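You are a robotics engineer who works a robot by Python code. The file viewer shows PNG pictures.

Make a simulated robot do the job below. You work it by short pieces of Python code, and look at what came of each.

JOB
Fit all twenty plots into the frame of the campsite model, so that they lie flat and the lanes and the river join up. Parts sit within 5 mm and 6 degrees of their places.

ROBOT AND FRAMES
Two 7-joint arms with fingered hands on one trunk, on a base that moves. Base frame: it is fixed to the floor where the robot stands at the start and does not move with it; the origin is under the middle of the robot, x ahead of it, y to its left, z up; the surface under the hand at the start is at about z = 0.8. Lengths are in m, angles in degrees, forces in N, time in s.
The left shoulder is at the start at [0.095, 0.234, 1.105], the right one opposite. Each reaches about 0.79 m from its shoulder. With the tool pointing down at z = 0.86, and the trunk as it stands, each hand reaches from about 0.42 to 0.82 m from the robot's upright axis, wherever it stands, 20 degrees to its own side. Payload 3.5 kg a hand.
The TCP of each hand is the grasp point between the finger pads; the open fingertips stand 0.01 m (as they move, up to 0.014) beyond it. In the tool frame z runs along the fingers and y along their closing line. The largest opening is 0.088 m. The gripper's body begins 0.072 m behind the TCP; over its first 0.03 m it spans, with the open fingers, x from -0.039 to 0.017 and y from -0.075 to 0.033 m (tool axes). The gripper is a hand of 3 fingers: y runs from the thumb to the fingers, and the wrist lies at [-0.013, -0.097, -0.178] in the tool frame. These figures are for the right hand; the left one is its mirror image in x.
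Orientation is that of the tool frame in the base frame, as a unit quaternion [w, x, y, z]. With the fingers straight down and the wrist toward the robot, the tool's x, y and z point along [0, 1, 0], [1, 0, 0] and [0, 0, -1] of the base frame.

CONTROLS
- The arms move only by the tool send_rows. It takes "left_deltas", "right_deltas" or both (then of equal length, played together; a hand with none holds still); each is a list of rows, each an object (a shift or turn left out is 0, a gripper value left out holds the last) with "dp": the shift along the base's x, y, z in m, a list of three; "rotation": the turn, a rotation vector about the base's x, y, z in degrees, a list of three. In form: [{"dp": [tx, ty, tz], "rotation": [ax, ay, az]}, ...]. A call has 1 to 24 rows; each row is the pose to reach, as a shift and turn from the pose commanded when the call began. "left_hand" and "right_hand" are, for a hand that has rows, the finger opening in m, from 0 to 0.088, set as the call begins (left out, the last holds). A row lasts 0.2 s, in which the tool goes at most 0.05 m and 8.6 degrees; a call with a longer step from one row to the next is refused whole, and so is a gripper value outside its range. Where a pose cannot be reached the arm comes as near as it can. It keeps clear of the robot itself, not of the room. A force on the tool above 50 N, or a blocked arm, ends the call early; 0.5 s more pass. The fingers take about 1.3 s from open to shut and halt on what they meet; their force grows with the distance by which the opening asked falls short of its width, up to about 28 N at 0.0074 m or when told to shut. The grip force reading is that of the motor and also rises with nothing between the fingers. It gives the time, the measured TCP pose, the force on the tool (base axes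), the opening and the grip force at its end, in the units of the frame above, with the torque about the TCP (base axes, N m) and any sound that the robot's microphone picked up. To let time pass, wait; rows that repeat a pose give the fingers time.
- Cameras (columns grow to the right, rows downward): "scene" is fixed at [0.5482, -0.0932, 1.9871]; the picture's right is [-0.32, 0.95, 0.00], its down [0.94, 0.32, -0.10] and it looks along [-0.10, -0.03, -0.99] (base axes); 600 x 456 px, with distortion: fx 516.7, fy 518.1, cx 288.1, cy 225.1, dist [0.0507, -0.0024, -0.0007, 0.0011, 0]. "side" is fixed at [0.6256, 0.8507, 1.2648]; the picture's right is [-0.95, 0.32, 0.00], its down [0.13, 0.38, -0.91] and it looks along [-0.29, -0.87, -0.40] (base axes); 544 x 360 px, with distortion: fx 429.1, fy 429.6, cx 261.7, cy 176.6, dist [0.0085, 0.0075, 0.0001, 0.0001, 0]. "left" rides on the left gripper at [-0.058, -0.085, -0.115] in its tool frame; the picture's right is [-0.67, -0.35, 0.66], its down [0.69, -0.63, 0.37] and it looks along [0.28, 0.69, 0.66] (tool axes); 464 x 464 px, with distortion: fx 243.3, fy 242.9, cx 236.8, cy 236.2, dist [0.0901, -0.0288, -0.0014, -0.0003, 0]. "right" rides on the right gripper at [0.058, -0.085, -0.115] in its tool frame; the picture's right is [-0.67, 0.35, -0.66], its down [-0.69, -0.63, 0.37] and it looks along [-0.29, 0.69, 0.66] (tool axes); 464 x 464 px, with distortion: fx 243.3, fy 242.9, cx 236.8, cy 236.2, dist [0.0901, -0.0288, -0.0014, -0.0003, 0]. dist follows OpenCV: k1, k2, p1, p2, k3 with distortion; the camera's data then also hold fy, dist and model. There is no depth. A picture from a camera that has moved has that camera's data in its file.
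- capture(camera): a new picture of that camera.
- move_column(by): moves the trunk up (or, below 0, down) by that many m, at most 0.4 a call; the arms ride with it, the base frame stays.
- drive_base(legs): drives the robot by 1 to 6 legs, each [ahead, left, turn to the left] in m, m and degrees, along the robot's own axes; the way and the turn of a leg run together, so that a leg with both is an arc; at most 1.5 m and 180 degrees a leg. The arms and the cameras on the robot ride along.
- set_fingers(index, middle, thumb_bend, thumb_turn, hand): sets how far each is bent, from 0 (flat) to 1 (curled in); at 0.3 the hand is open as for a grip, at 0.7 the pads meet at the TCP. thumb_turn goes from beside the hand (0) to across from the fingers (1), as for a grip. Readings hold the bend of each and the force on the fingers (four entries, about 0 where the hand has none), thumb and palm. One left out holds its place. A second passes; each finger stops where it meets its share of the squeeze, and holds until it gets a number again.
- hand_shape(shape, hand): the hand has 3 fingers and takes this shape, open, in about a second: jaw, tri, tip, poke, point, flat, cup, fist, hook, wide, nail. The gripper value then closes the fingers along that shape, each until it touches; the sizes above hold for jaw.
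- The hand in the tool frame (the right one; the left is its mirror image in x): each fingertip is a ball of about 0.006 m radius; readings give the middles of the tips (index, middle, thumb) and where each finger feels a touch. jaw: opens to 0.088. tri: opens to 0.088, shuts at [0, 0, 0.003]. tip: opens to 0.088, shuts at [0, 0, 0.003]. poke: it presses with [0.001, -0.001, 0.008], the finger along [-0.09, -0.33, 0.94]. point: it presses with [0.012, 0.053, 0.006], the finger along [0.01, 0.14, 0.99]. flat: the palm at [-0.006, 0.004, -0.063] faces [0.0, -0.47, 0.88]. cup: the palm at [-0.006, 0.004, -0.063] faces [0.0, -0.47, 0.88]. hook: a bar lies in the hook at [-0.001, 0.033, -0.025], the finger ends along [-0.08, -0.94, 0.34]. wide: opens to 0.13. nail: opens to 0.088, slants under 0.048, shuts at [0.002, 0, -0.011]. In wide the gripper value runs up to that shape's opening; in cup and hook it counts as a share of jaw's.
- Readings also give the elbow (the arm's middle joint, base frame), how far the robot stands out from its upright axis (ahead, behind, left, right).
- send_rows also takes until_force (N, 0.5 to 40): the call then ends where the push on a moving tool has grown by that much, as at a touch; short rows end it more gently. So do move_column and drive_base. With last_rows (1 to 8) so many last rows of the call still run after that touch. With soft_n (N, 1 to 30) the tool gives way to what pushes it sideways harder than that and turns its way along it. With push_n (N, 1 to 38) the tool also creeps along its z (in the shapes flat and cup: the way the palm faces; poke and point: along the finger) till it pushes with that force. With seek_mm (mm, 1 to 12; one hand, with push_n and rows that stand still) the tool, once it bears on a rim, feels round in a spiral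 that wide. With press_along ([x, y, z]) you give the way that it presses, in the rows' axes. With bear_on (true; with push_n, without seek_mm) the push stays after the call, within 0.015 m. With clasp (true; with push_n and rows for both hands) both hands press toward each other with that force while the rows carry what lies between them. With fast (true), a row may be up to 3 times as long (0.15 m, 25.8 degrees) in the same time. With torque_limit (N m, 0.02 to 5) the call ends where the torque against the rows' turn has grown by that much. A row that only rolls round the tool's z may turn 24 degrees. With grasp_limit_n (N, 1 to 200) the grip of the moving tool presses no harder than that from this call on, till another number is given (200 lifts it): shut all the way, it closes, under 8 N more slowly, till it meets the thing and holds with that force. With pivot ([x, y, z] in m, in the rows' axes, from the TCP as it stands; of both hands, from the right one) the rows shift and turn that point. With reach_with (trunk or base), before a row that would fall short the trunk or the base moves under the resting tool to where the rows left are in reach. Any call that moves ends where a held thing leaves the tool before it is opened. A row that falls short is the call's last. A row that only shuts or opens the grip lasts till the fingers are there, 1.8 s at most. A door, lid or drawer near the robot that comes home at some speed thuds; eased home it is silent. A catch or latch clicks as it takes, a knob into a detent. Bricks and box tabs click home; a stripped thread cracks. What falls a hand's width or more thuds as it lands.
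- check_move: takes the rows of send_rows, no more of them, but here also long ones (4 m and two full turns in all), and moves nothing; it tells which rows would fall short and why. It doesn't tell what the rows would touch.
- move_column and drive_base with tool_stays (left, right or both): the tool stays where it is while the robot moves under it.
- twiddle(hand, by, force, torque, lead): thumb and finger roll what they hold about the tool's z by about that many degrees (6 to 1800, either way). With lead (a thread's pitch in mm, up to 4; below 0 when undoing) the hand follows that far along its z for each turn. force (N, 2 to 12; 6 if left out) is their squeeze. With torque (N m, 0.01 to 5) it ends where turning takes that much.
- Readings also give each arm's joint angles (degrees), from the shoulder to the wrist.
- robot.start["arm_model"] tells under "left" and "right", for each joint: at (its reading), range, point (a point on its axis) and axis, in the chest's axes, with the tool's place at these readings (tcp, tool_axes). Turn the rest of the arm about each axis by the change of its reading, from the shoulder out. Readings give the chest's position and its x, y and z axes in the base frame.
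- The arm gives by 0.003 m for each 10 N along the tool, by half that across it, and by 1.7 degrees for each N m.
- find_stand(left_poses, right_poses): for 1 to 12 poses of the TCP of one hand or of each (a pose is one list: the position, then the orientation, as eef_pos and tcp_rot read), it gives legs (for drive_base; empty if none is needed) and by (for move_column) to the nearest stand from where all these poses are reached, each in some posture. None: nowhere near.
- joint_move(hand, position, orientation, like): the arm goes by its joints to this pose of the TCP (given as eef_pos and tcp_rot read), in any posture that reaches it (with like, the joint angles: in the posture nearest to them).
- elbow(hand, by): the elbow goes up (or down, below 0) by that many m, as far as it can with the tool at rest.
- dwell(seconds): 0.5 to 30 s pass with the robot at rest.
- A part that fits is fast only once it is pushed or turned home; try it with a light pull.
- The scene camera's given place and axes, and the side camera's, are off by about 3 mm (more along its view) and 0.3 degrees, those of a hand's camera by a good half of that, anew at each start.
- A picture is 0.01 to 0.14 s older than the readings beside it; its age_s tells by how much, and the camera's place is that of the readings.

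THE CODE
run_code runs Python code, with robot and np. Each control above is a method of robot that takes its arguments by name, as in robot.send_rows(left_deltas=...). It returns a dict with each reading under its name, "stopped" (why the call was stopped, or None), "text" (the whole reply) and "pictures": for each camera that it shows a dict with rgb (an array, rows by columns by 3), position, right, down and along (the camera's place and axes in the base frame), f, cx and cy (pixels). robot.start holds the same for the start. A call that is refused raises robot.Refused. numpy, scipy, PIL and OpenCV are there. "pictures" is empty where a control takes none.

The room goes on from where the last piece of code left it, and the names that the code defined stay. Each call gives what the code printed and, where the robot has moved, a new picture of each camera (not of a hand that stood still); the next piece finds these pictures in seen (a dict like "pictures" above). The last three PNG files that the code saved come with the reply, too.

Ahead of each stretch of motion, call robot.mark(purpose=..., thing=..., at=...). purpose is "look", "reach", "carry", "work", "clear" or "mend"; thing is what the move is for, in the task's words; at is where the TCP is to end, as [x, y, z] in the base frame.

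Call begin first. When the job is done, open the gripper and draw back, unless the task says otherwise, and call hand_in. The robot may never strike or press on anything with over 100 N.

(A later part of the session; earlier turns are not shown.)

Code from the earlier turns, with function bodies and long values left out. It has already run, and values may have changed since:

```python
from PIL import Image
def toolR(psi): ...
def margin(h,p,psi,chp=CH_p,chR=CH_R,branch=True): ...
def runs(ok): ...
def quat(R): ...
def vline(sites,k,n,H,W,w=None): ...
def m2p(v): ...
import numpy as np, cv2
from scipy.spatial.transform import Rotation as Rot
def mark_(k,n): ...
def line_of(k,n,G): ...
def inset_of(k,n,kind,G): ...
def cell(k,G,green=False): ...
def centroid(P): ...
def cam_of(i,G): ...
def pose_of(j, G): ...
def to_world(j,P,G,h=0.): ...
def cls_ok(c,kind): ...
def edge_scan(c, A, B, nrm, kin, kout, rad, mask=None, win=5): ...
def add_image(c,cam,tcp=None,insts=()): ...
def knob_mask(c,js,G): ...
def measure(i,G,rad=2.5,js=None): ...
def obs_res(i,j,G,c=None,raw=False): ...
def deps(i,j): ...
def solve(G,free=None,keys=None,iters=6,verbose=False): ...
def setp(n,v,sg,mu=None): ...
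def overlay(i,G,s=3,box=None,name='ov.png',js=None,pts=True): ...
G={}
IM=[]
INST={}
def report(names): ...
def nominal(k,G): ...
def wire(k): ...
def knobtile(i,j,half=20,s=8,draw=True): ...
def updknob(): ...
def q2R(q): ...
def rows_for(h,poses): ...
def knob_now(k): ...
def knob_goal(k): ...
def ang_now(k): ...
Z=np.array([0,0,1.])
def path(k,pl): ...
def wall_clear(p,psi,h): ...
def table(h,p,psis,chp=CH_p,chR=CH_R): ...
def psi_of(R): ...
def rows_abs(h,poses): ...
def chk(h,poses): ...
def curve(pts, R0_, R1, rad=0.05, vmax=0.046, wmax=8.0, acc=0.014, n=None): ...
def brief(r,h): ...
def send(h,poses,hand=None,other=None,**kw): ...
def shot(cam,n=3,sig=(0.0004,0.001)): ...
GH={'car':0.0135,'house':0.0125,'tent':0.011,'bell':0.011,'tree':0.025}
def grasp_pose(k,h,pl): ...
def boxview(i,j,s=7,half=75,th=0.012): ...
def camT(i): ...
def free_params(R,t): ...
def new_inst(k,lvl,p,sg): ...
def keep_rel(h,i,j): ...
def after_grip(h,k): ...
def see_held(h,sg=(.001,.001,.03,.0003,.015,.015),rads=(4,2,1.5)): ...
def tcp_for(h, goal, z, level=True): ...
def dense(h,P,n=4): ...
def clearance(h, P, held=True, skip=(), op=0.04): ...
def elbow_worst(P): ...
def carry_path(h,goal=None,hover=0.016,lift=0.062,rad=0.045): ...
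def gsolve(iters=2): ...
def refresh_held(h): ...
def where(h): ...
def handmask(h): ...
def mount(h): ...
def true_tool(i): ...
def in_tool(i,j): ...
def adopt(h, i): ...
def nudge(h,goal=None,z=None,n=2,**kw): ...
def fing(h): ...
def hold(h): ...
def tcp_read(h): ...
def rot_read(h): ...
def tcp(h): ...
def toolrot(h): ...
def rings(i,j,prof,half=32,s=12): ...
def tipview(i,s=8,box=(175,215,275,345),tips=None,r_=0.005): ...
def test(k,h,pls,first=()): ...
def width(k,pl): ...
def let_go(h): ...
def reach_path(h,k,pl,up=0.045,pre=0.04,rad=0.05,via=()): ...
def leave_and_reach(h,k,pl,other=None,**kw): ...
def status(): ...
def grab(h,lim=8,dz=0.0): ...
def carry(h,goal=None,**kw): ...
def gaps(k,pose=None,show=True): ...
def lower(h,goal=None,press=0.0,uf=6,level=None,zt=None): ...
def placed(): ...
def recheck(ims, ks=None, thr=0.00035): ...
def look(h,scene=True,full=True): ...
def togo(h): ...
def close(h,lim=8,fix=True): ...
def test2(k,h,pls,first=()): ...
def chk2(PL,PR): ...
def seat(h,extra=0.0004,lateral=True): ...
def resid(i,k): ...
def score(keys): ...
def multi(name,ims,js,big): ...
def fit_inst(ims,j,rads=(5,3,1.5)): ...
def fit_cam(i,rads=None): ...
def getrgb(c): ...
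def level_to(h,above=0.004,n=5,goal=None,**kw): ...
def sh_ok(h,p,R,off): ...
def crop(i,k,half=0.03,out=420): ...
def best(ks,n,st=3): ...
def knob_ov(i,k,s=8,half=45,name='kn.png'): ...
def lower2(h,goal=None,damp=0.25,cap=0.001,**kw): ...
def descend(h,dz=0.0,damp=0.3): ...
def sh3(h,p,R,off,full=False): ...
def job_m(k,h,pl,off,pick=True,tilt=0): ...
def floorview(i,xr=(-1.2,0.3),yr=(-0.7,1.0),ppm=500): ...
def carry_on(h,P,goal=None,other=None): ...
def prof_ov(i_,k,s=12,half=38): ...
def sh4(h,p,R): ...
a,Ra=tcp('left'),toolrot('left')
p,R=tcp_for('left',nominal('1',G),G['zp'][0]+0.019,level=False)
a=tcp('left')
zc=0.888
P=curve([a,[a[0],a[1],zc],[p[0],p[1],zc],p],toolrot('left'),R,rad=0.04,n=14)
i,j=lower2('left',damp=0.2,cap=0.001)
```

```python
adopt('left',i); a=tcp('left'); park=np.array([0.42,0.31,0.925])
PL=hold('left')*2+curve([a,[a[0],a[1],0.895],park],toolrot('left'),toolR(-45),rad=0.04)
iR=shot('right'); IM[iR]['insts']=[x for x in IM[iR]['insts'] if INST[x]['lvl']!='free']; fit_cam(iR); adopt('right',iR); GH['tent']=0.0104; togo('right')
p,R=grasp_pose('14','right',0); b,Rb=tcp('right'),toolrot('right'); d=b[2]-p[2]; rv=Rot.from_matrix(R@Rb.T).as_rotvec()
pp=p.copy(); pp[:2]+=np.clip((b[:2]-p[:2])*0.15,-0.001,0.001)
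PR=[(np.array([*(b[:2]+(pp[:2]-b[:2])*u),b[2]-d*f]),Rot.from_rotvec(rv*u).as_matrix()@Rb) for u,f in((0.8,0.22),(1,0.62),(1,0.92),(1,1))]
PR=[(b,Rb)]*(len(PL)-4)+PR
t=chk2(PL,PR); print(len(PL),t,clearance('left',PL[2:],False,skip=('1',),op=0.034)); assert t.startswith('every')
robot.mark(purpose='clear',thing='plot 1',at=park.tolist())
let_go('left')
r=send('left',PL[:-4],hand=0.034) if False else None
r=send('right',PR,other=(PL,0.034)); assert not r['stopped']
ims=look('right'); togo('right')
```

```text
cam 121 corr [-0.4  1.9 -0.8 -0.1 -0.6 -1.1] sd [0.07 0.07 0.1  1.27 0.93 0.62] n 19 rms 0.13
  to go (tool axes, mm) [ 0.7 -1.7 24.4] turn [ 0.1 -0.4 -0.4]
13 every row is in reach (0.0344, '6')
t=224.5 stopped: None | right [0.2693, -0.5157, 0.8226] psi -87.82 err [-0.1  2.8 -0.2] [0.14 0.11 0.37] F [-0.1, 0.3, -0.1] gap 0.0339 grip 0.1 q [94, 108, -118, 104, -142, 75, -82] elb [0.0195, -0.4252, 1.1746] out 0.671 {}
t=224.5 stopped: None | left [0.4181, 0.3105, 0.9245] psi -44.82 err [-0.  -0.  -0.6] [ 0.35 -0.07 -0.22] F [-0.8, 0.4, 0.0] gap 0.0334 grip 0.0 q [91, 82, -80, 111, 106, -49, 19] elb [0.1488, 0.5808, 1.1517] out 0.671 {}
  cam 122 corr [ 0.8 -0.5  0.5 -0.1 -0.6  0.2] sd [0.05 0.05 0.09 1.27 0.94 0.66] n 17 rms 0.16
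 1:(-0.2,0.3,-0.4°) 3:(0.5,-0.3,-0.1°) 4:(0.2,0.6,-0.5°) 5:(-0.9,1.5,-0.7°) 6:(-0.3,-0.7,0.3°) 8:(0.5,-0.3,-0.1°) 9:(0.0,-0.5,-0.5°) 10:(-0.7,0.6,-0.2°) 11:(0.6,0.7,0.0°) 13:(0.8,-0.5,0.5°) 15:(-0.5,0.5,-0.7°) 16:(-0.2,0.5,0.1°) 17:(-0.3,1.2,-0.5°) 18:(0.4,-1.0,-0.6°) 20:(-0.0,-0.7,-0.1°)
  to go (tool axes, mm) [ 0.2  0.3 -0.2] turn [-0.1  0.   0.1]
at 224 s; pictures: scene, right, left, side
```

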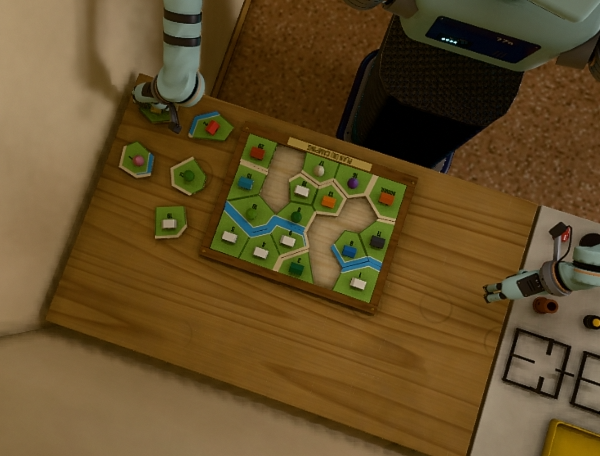

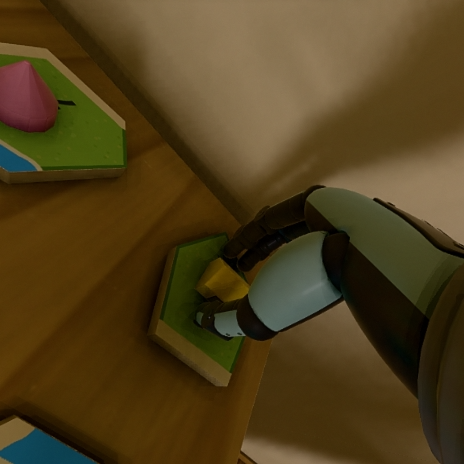

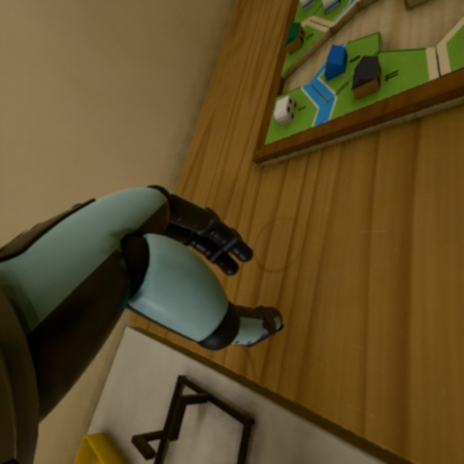

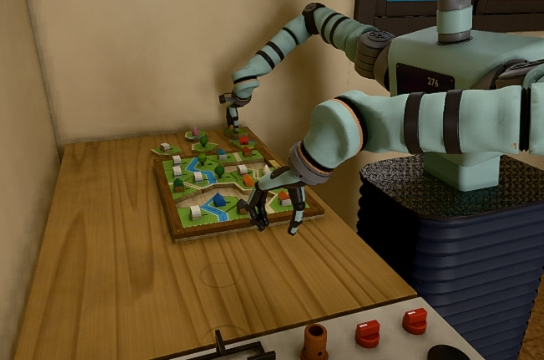

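```python
p,R=grasp_pose('14','right',0); robot.mark(purpose='reach',thing='plot 14',at=p.round(4).tolist())
i,j=close('right')
overlay(i,G,4,(100,190,300,420),'ov.png')
P=carry_path('right'); print(len(P),chk('right',P+[(P[-1][0]-Z*0.019,P[-1][1])]),clearance('right',P,op=0.022),elbow_worst(P),min(wall_clear(p_,psi_of(R_),'right') for p_,R_ in P))
```

```text
t=225.9 stopped: None | right [0.2693, -0.5156, 0.8227] psi -87.82 err [-0.1  2.9 -0.1] [0.02 0.11 0.37] F [-0.1, 0.7, -0.2] gap 0.0168 grip 8.3 q [94, 108, -118, 104, -142, 75, -82] elb [0.0195, -0.4252, 1.1746] out 0.665 {}
  fingers [5.6, 2.1, 0.1, 0.0, 7.7, 0.0] [[0.0044, 0.0137, 0.0036], [-0.009, 0.0154, 0.0035], [-0.0007, -0.0155, 0.0033]] [[0.0055, 0.0104, 0.0039], [-0.0092, 0.0107, 0.003], [0.0, -0.0127, 0.0032]]
  cam 124 corr [ 0.9 -0.6  0.4 -0.4 -0.2 -0.1] sd [0.08 0.07 0.22 1.35 1.26 1.1 ] n 9 rms 0.14
  held 14 moved [-0.1 -1.1] turn 0.51 dz 0.02 tilt [0.19 0.11] sd [0.1  0.15 5.03 0.18 8.25 4.26] n 7 rms 0.07 knob in tool [-2.6 -0.9 10.2]
17 every row is in reach (0.0117, '18') -0.51 0.02879822436126524
at 226 s; pictures: scene, right, side, ov.png
```

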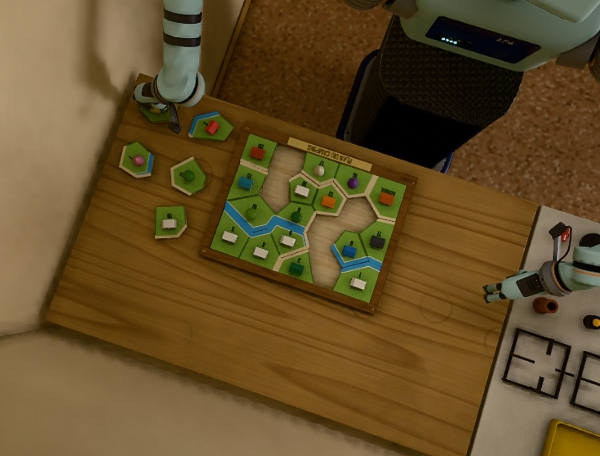

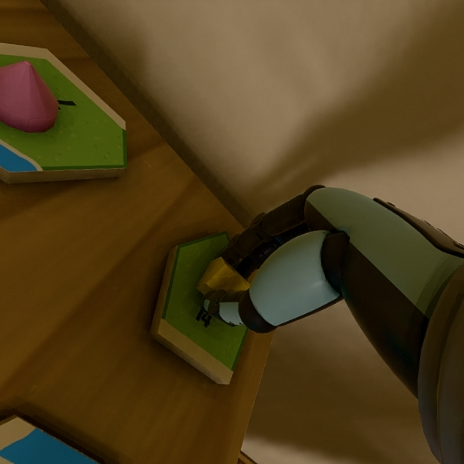

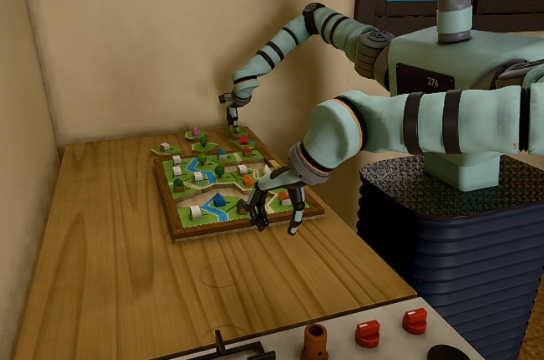

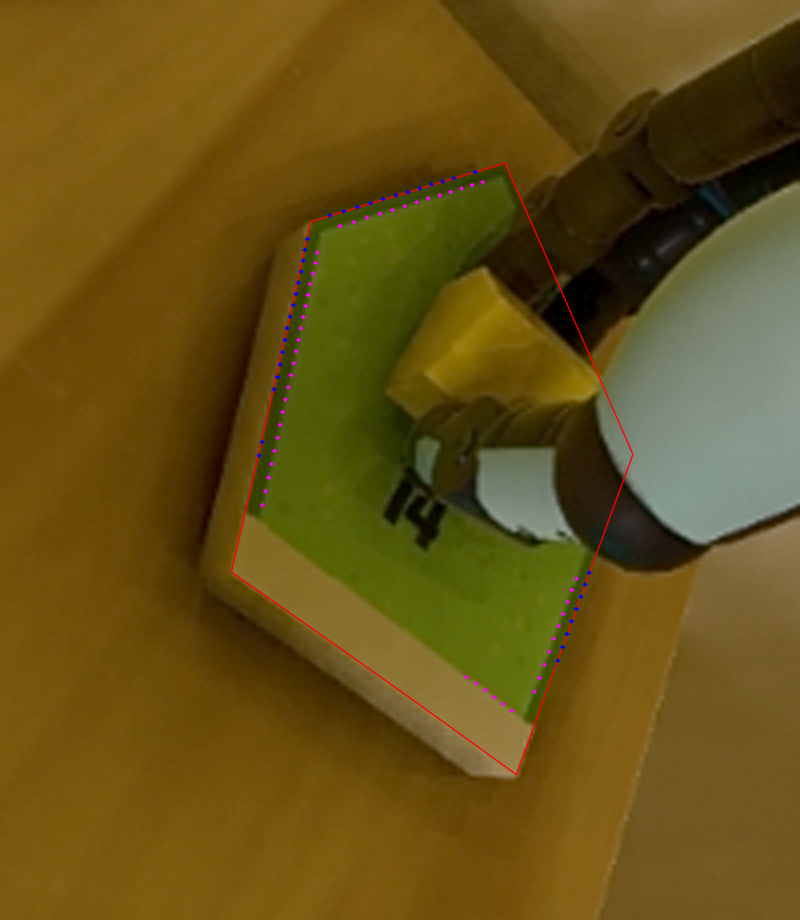

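```python
i,j=carry('right'); print((in_tool(i,j)*1000).round(1))
overlay(i,G,2.5,None,'ov.png')
```

```text
17 (0.0117, '18') -0.51 every row is in reach
t=230.4 stopped: None | right [0.375, -0.1854, 0.8505] psi -0.65 err [-0.2  2.   0.6] [-0.11 -0.09  0.24] F [0.2, 0.1, -0.3] gap 0.0167 grip 8.4 q [99, 89, -107, 128, -153, 57, -110] elb [0.115, -0.3944, 1.1743] out 0.571 {}
  fingers [6.1, 1.7, 0.0, 0.0, 7.9, 0.0] [[0.0047, 0.0131, 0.0031], [-0.009, 0.0154, 0.0035], [-0.0007, -0.0155, 0.0033]] [[0.0048, 0.0097, 0.0029], [-0.0082, 0.0099, 0.0031], [0.0, -0.0117, 0.0028]]
  cam 125 corr [ 0.  -0.2 -0.5 -0.   1.   1.8] sd [0.03 0.03 0.04 0.23 0.48 0.2 ] n 56 rms 0.12
  held 14 slip [-0.2 -0.1  2.6 -0.  -2.2  4.5] sd [0.17 0.13 3.52 0.27 4.76 6.11] n 7 rms 0.04
  off goal xy [-0.12 -0.74] yaw 0.04 above seat 20.11 tilt [-0.3   0.27]
 1:(-0.2,0.2,-0.4°) 3:(0.5,-0.3,-0.1°) 4:(0.2,0.6,-0.6°) 5:(-0.9,1.5,-0.7°) 6:(-0.3,-0.7,0.3°) 8:(0.5,-0.3,-0.1°) 9:(0.0,-0.5,-0.5°) 10:(-0.7,0.6,-0.2°) 11:(0.6,0.7,0.0°) 13:(0.8,-0.4,0.4°) 15:(-0.4,0.5,-0.7°) 16:(-0.1,0.5,0.1°) 17:(-0.3,1.3,-0.6°) 18:(0.4,-1.1,-0.6°) 20:(-0.0,-0.6,-0.1°)
  off goal xy [-0.12 -0.7 ] yaw 0.04 above seat 20.12 tilt [-0.28  0.26]
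  gaps 14 {'8': [0.9, 0.9], '10': [0.1, -0.1], '15': [0.7, -0.1], '18': [0.0, -0.5]}
[-2.8 -1.2 10.3]
at 230 s; pictures: scene, right, side, ov.png
```

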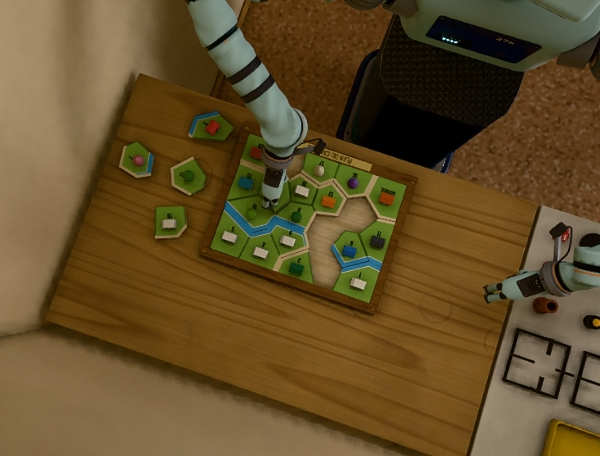

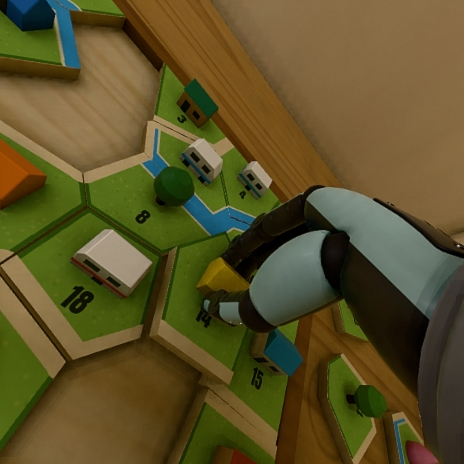

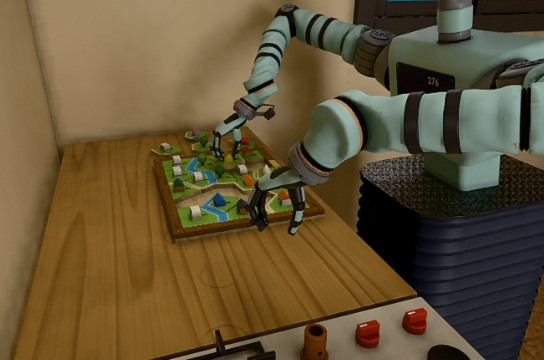

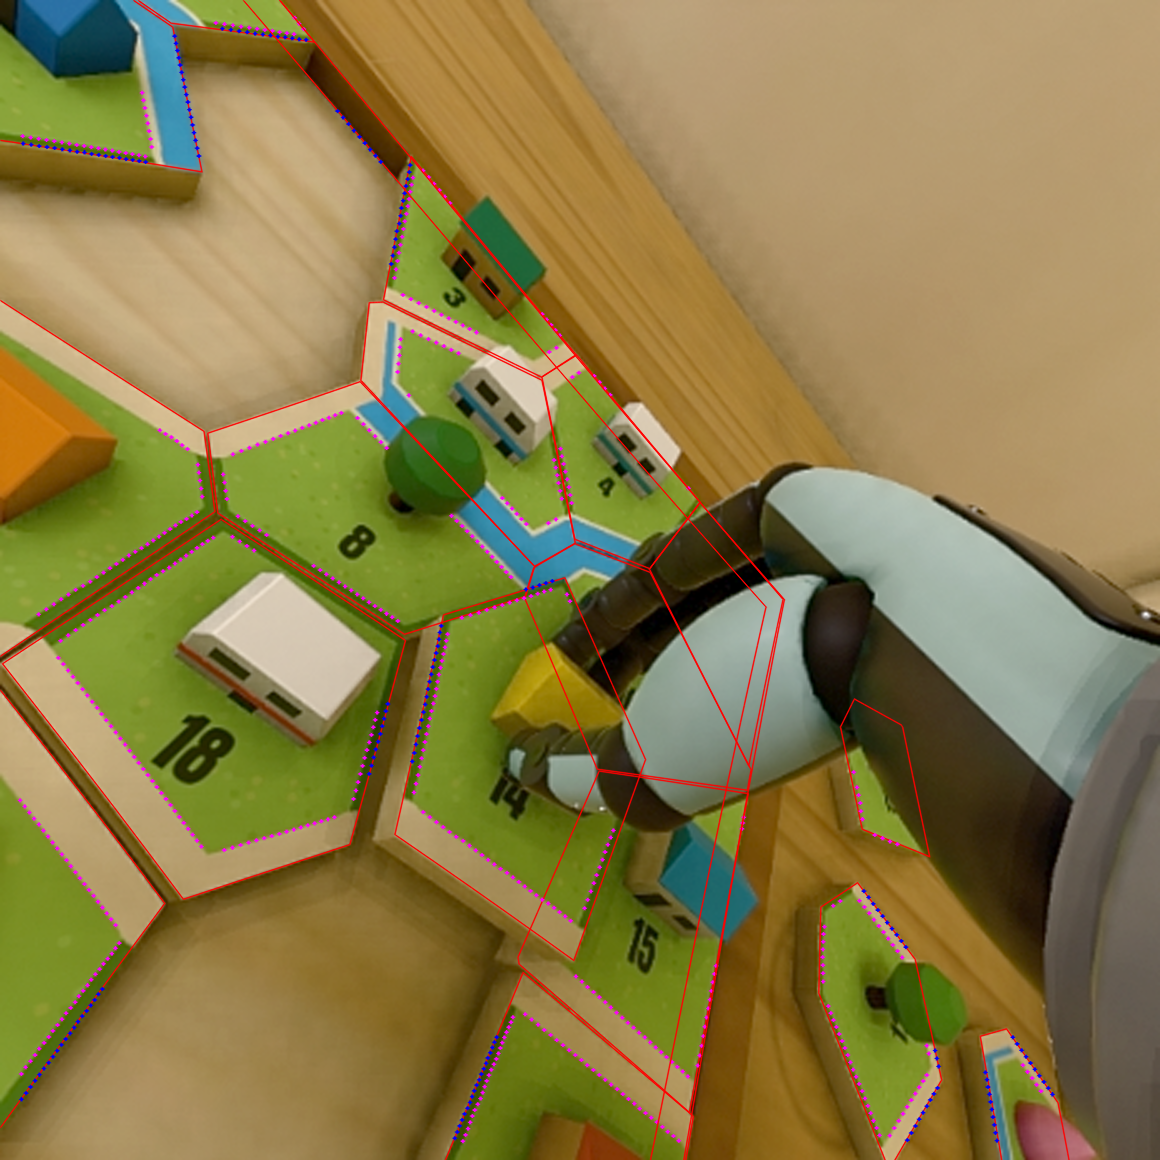

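```python
goal=nominal('14',G)+[-0.0001,-0.0001,0]
i,j=lower2('right',goal,damp=0.2,cap=0.001)
overlay(i,G,2.5,None,'ov.png')
```

```text
every row is in reach
t=231.9 stopped: None | right [0.3749, -0.1853, 0.8309] psi -0.65 err [-0.3  1.6  1.6] [-0.27 -0.08  0.28] F [-0.1, 0.1, 1.4] gap 0.0168 grip 8.2 q [96, 87, -107, 127, -157, 56, -106] elb [0.1268, -0.3937, 1.1604] out 0.569 {}
  fingers [5.9, 2.1, 0.0, 0.1, 8.1, 0.0] [[0.0046, 0.0134, 0.0035], [-0.009, 0.0154, 0.0035], [-0.0007, -0.0155, 0.0033]] [[0.0046, 0.0101, 0.0038], [-0.0092, 0.01, 0.003], [-0.0003, -0.012, 0.0032]]
  cam 126 corr [-0.3 -0.3  0.2 -0.4 -0.5 -0.9] sd [0.03 0.02 0.04 0.24 0.48 0.21] n 47 rms 0.09
  held 14 slip [-0.1  0.  -5.2  0.2  5.3  6. ] sd [0.17 0.13 3.61 0.27 4.64 6.01] n 7 rms 0.04
  off goal xy [ 0.06 -0.19] yaw -0.26 above seat 0.08 tilt [0.03 0.56]
  moved 18 [-0.47  0.78  0.42]
  gaps 14 {'8': [1.0, 1.2], '10': [-0.2, -0.2], '15': [0.4, -0.1], '18': [0.7, 0.9]}
  knob in tool [-2.8 -1.3 10.1]
at 232 s; pictures: scene, right, side, ov.png
```

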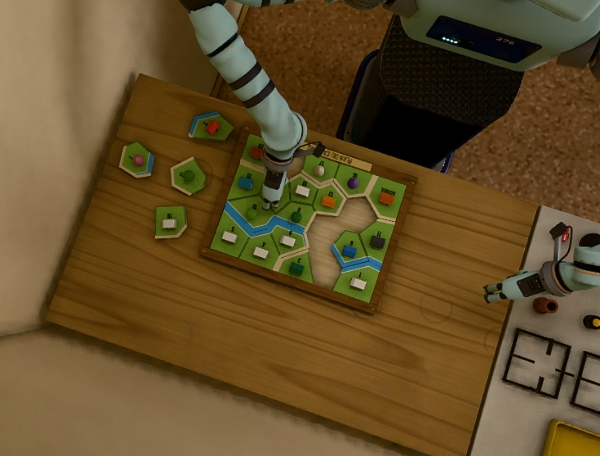

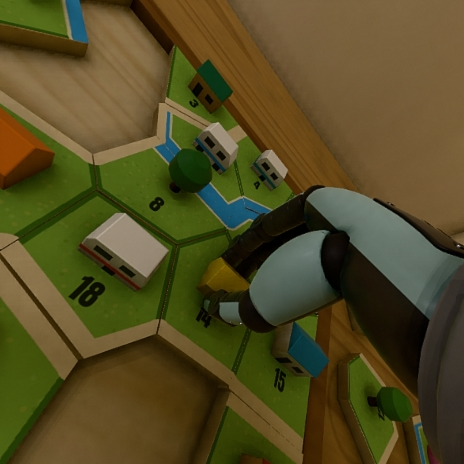

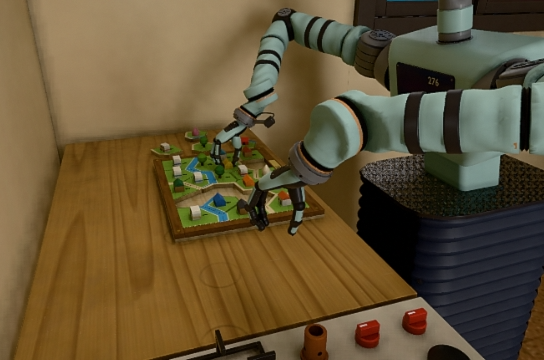

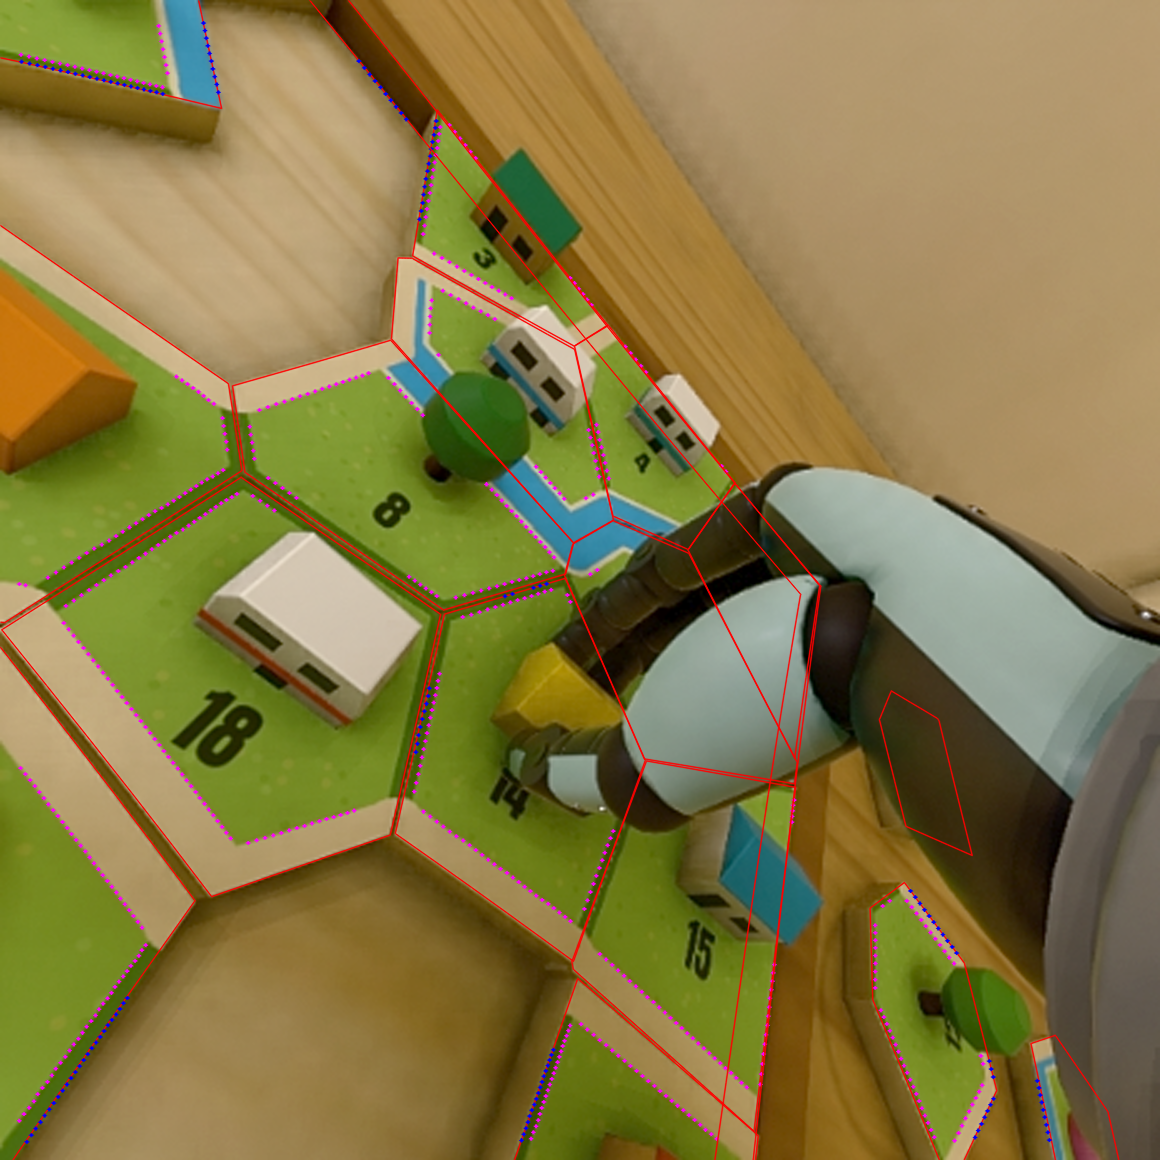

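```python
adopt('right',i); GH['car']=0.0102
test2('19','right',[0,-90],first=[(tcp('right')+Z*0.06,toolrot('right'))])
r=leave_and_reach('right','19',-90)
ims=look('right'); togo('right'); A_=knob_ov(ims[0],'19',name=None)
B_=prof_ov(ims[0],'19'); C_=prof_ov(80,'19')
Image.fromarray(A_).save('kn.png'); Image.fromarray(np.hstack([B_,C_])).save('pr.png')
```

```text
19 right 0 pick psi 21 wrist dist [0.556 0.255] right hand would fall short: row 2, 3, 4, 5 (row 2: joint 7 at its end (1 is at the shoulder); short by 0.105 m and 10.0 degrees; another posture of the arm reaches the last pose; with reach_with the robot looks for a place from which the rows are in reach)
19 right -90 pick psi -69 wrist dist [0.536 0.327] every row is in reach
14 every row is in reach (0.0134, '10') -0.487
t=236.5 stopped: None | right [0.5193, -0.3953, 0.8451] psi -68.68 err [ 0.1  1.9 -0.1] [-0.02  0.09  0.6 ] F [-0.3, 0.7, 0.6] gap 0.0469 grip 0.2 q [94, 68, -105, 66, -130, 76, -104] elb [0.2015, -0.3367, 1.1348] out 0.555 {}
  cam 127 corr [-0.5 -0.3  0.5  0.7  0.9  0.3] sd [0.12 0.11 0.23 1.06 1.08 0.7 ] n 20 rms 0.12
 1:(-0.2,0.2,-0.4°) 3:(0.5,-0.3,-0.0°) 4:(0.3,0.6,-0.6°) 5:(-0.9,1.5,-0.7°) 6:(-0.3,-0.7,0.3°) 8:(0.5,-0.3,-0.1°) 9:(0.0,-0.5,-0.5°) 10:(-0.7,0.6,-0.2°) 11:(0.6,0.7,0.0°) 13:(0.8,-0.4,0.3°) 14:(0.2,-0.2,0.1°) 15:(-0.4,0.4,-0.7°) 16:(-0.2,0.5,0.1°) 17:(-0.3,1.3,-0.6°) 18:(-0.1,-0.3,0.0°) 20:(-0.0,-0.6,-0.1°)
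  to go (tool axes, mm) [-0.2 -0.  22.7] turn [-0.3 -0.1 -0.5]
at 237 s; pictures: scene, right, side, kn.png, pr.png
```

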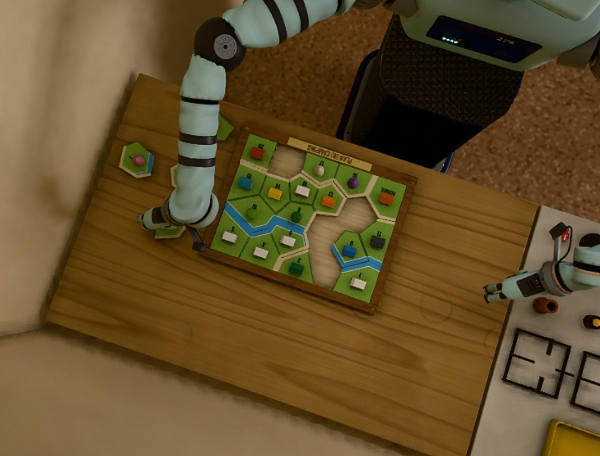

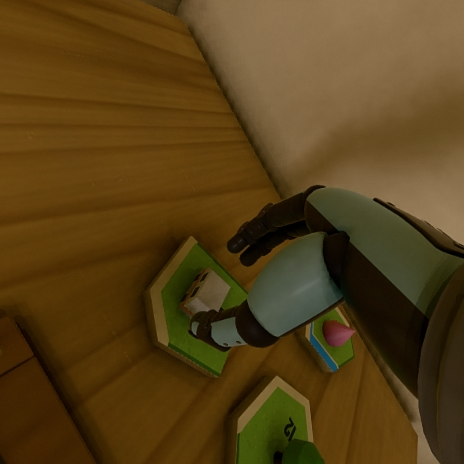

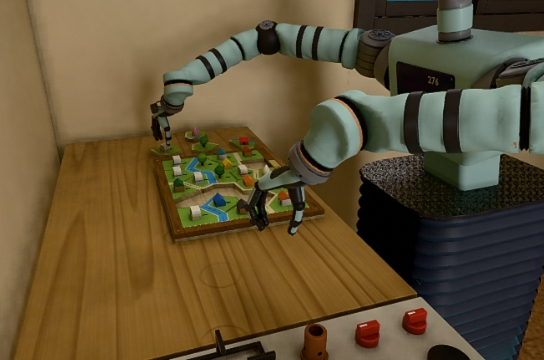

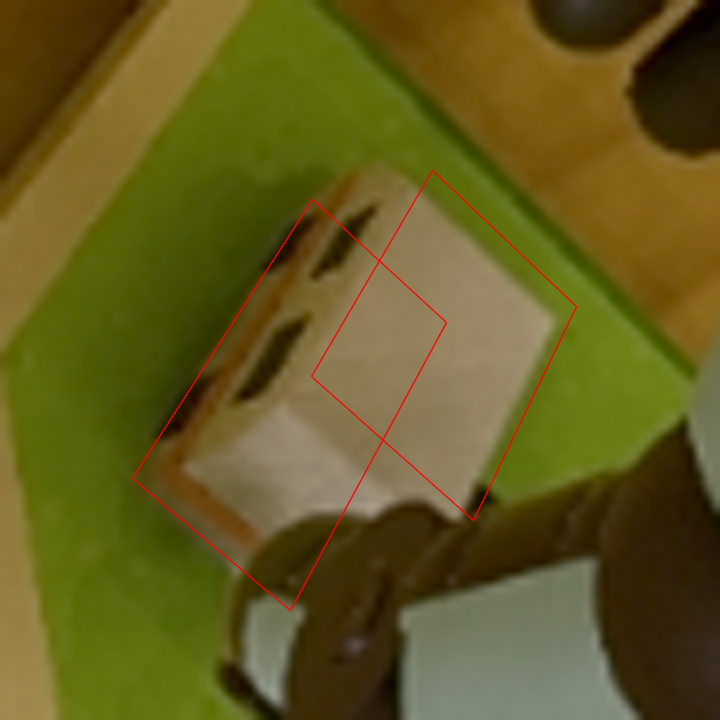

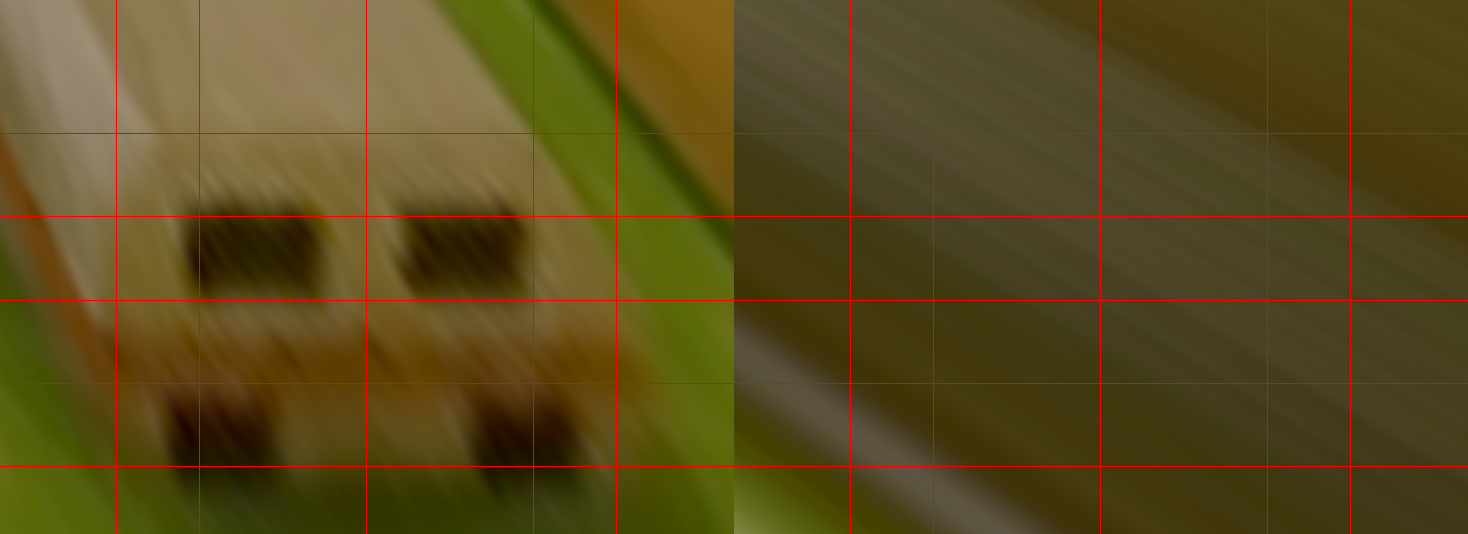

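```python
GH['car']=0.0101
d=descend('right',damp=0.15)
assert np.abs(d).max()<0.003
i,j=close('right')
overlay(i,G,4,(100,190,300,420),'ov.png')
P=carry_path('right'); print(len(P),chk('right',P+[(P[-1][0]-Z*0.019,P[-1][1])]),clearance('right',P,op=0.031),elbow_worst(P))
```

```text
t=237.6 stopped: None | right [0.5184, -0.3957, 0.8217] psi -69.49 err [-0.6  1.5 -0.8] [-0.33  0.1   0.25] F [0.1, -0.4, -0.4] gap 0.0469 grip 0.0 q [92, 66, -105, 64, -131, 75, -101] elb [0.2048, -0.3314, 1.1206] out 0.555 {}
  cam 129 corr [ 0.1 -0.3  0.4 -0.1  0.2 -1.3] sd [0.19 0.2  0.24 1.17 1.   0.7 ] n 15 rms 0.09
  to go (tool axes, mm) [-0.   0.1 -0.2] turn [ 0.3 -0.   0.3]
t=239.1 stopped: None | right [0.5185, -0.3957, 0.8216] psi -69.49 err [-0.5  1.5 -0.9] [-0.24  0.23  0.25] F [0.0, 0.0, 0.7] gap 0.0287 grip 8.1 q [92, 66, -105, 64, -131, 75, -101] elb [0.2048, -0.3314, 1.1206] out 0.549 {}
  fingers [4.5, 2.3, 0.0, 0.0, 6.8, 0.0] [[0.0052, 0.0182, 0.0024], [-0.0083, 0.0185, 0.0026], [-0.0003, -0.022, 0.0017]] [[0.0049, 0.0135, 0.0027], [-0.0091, 0.0143, 0.0028], [0.0001, -0.0176, 0.0023]]
  cam 130 corr [ 0.2 -0.   0.5 -0.3  0.6 -0.5] sd [0.28 0.31 0.35 1.27 1.32 1.07] n 11 rms 0.08
  held 19 moved [ 0.1 -0.3] turn 0.02 dz 0.03 tilt [-0.19 -0.11] sd [0.3  0.28 6.34 0.29 7.76 8.08] n 4 rms 0.06 knob in tool [-2.8 -2.   9.9]
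13 every row is in reach (0.0188, '20') -0.451
at 239 s; pictures: scene, right, side, ov.png
```

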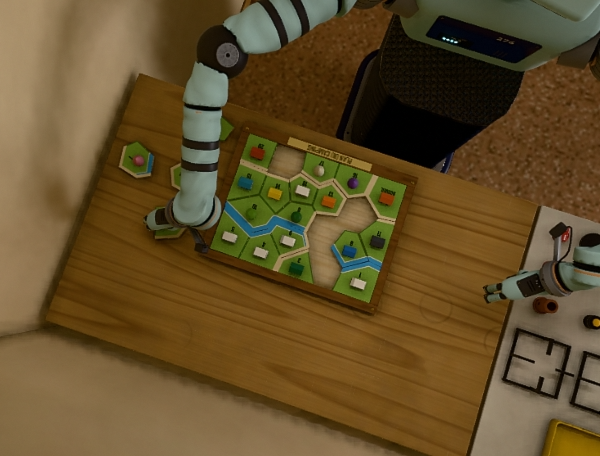

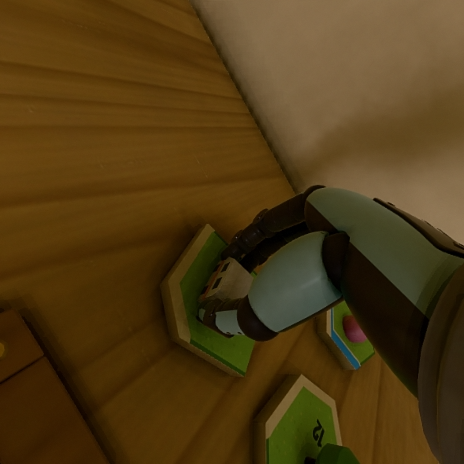

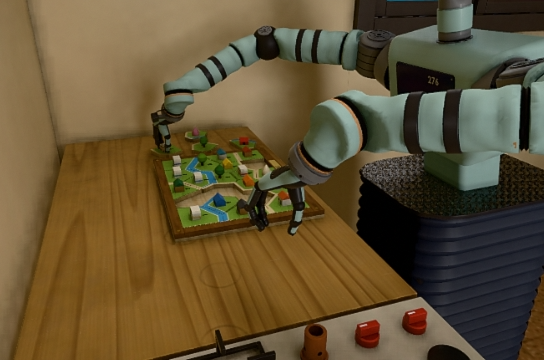

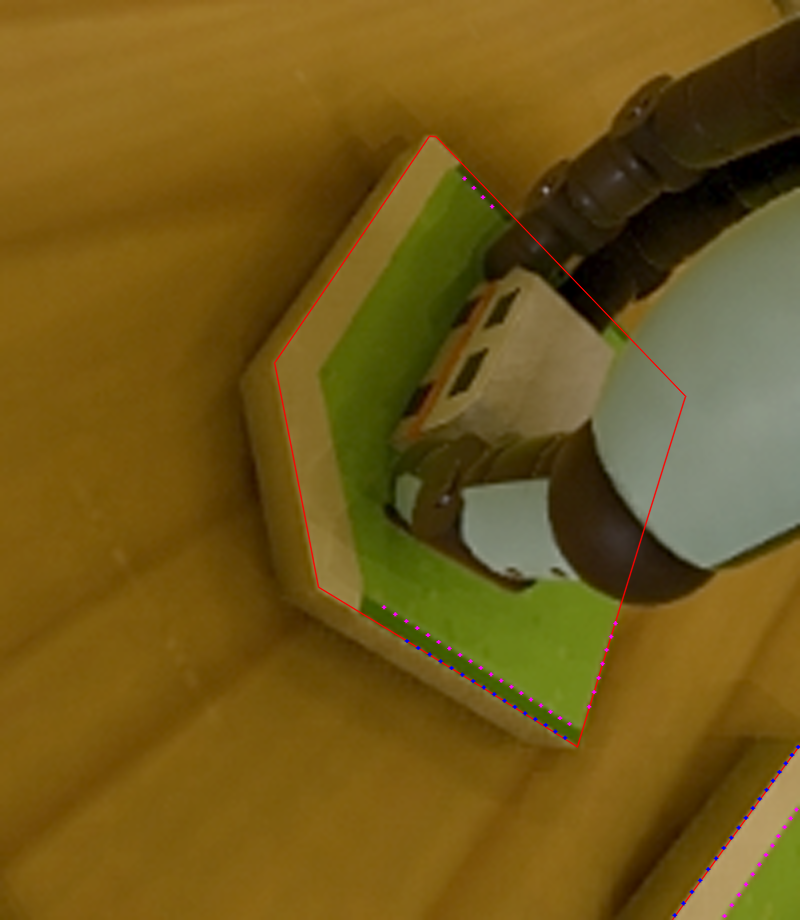

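```python
P=carry_path('right'); robot.mark(purpose='carry',thing='plot 19',at=(P[-1][0]-Z*0.019).round(4).tolist())
a,Ra=tcp('right'),toolrot('right')
r=send('right',[(a+Z*z,Ra) for z in(0.003,0.009,0.014)]); fing('right')
i,j=see_held('right',sg=(.002,.002,.08,.0015,.04,.04),rads=(6,3,1.5)); print((in_tool(i,j)*1000).round(1))
overlay(i,G,4,(100,190,300,420),'ov.png')
```

```text
t=240.1 stopped: None | right [0.5181, -0.3962, 0.8378] psi -69.49 err [-0.9  1.   1.3] [-0.33  0.1   0.25] F [0.3, 0.0, 0.0] gap 0.028 grip 7.8 q [94, 67, -105, 65, -131, 76, -102] elb [0.2073, -0.3352, 1.1298] out 0.549 {}
  fingers [4.7, 2.5, 0.0, 0.1, 7.1, 0.0] [[0.0052, 0.0182, 0.0024], [-0.0083, 0.0185, 0.0026], [-0.0003, -0.022, 0.0017]] [[0.0043, 0.0139, 0.0026], [-0.01, 0.0142, 0.0028], [0.0004, -0.0176, 0.0016]]
  cam 131 corr [ 0.4 -0.8  0.6 -0.2  0.5 -0.3] sd [0.26 0.28 0.36 1.26 1.35 1.01] n 13 rms 0.12
  held 19 slip [  0.4   0.3   0.8  -0.1   9.  -26.8] sd [ 0.54  0.75  6.84  0.9  15.12  6.23] n 5 rms 0.04
  off goal xy [ 216.96 -209.67] yaw 20.86 above seat 6.28 tilt [ 0.39 -1.72]
[-2.4 -2.2  9.8]
at 240 s; pictures: scene, right, side, ov.png
```

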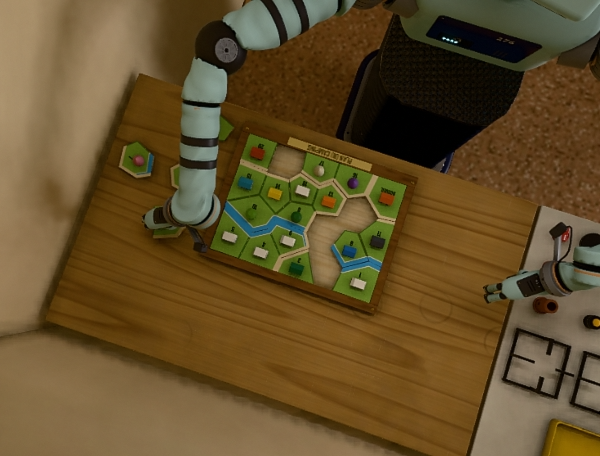

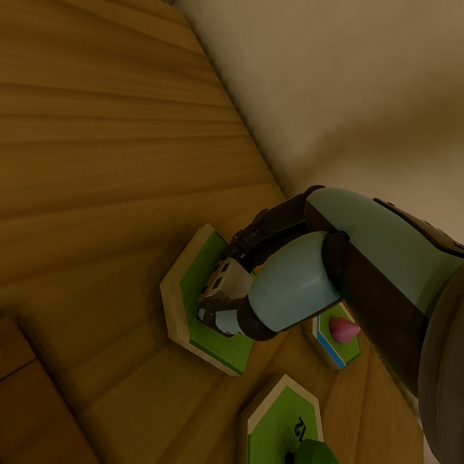

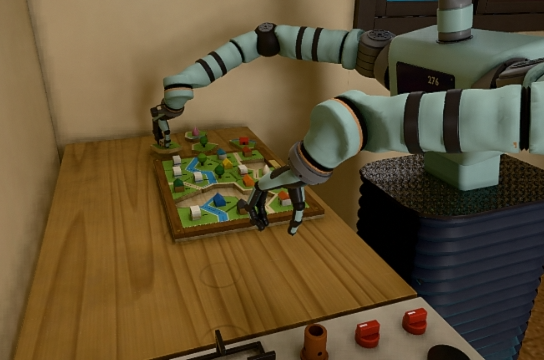

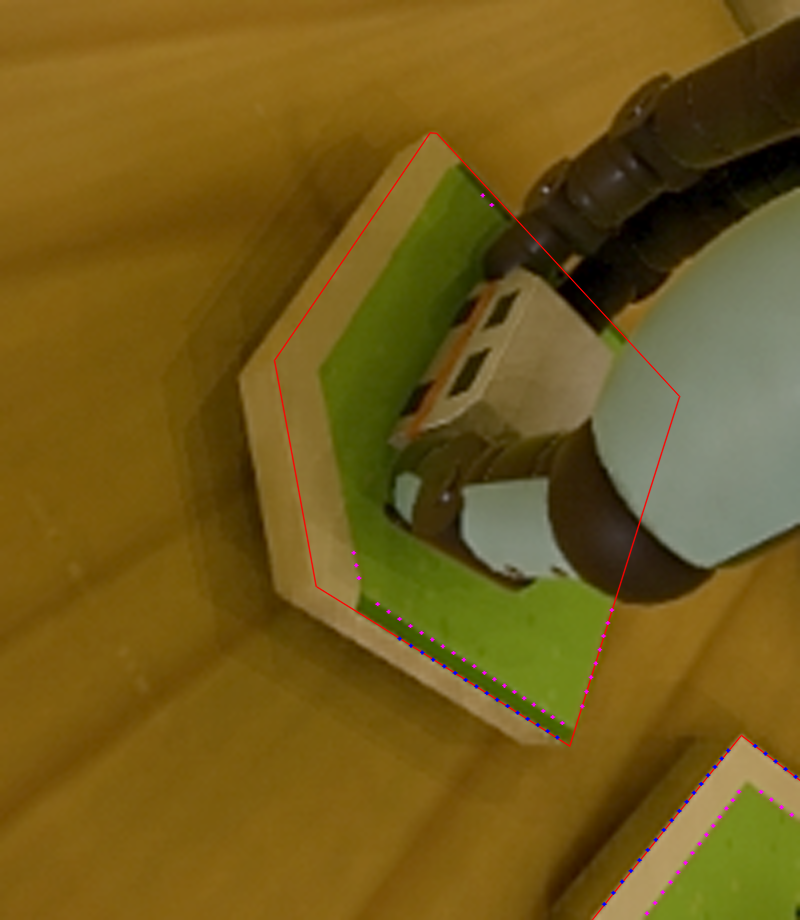

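```python
p,R=tcp_for('right',nominal('19',G),G['zp'][0]+0.019,level=False); a=tcp('right'); zc=0.895
P=curve([a,[a[0],a[1],zc],[p[0],p[1],zc],p],toolrot('right'),R,rad=0.04,n=15)
i,j=carry_on('right',P)
overlay(i,G,2.5,None,'ov.png')
```

```text
15 (0.0191, '20') -0.451 every row is in reach
t=243.5 stopped: None | right [0.3017, -0.1881, 0.8495] psi -90.00 err [-0.1  2.4  0.3] [-0.16  0.26  0.6 ] F [-0.1, 0.5, -0.7] gap 0.0269 grip 7.8 q [105, 68, -108, 126, -141, 119, -51] elb [0.203, -0.3252, 1.1748] out 0.501 {}
  fingers [4.6, 2.3, 0.0, 0.1, 6.8, 0.0] [[0.0052, 0.0182, 0.0024], [-0.0099, 0.0183, 0.0031], [0.0007, -0.0226, 0.0022]] [[0.0049, 0.0138, 0.003], [-0.0094, 0.0139, 0.0027], [0.0022, -0.0177, 0.0018]]
  cam 132 corr [-0.1  0.7  0.3  0.4  3.6 -0.1] sd [0.03 0.03 0.06 0.38 0.57 0.28] n 43 rms 0.16
  held 19 slip [  0.7   0.6 -25.1   0.2   6.9  -7.1] sd [ 0.5   0.31  6.62  1.15 16.15 11.04] n 5 rms 0.02
  off goal xy [0.52 0.65] yaw -1.17 above seat 19.41 tilt [ 0.03 -2.16]
 1:(-0.2,0.2,-0.4°) 3:(0.5,-0.3,-0.1°) 4:(0.3,0.6,-0.6°) 5:(-0.9,1.5,-0.6°) 6:(-0.3,-0.7,0.3°) 8:(0.5,-0.3,-0.1°) 9:(0.0,-0.4,-0.5°) 10:(-0.7,0.5,-0.0°) 11:(0.6,0.7,0.0°) 13:(0.9,-0.4,0.2°) 14:(-0.1,-0.2,-0.0°) 15:(-0.4,0.3,-0.6°) 16:(-0.2,0.5,0.1°) 17:(-0.3,1.3,-0.7°) 18:(-0.1,-0.2,0.0°) 20:(-0.1,-0.6,-0.1°)
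  off goal xy [0.51 0.71] yaw -1.16 above seat 19.46 tilt [ 0.04 -2.17]
  gaps 19 {'B': [0.8, 0.8], '17': [2.6, 2.0], '18': [0.7, 0.7], '14': [0.8, 0.8], '15': [0.4, 0.4], '20': [1.6, 1.4]}
[-1.7 -2.7  9.5]
at 244 s; pictures: scene, right, side, ov.png
```

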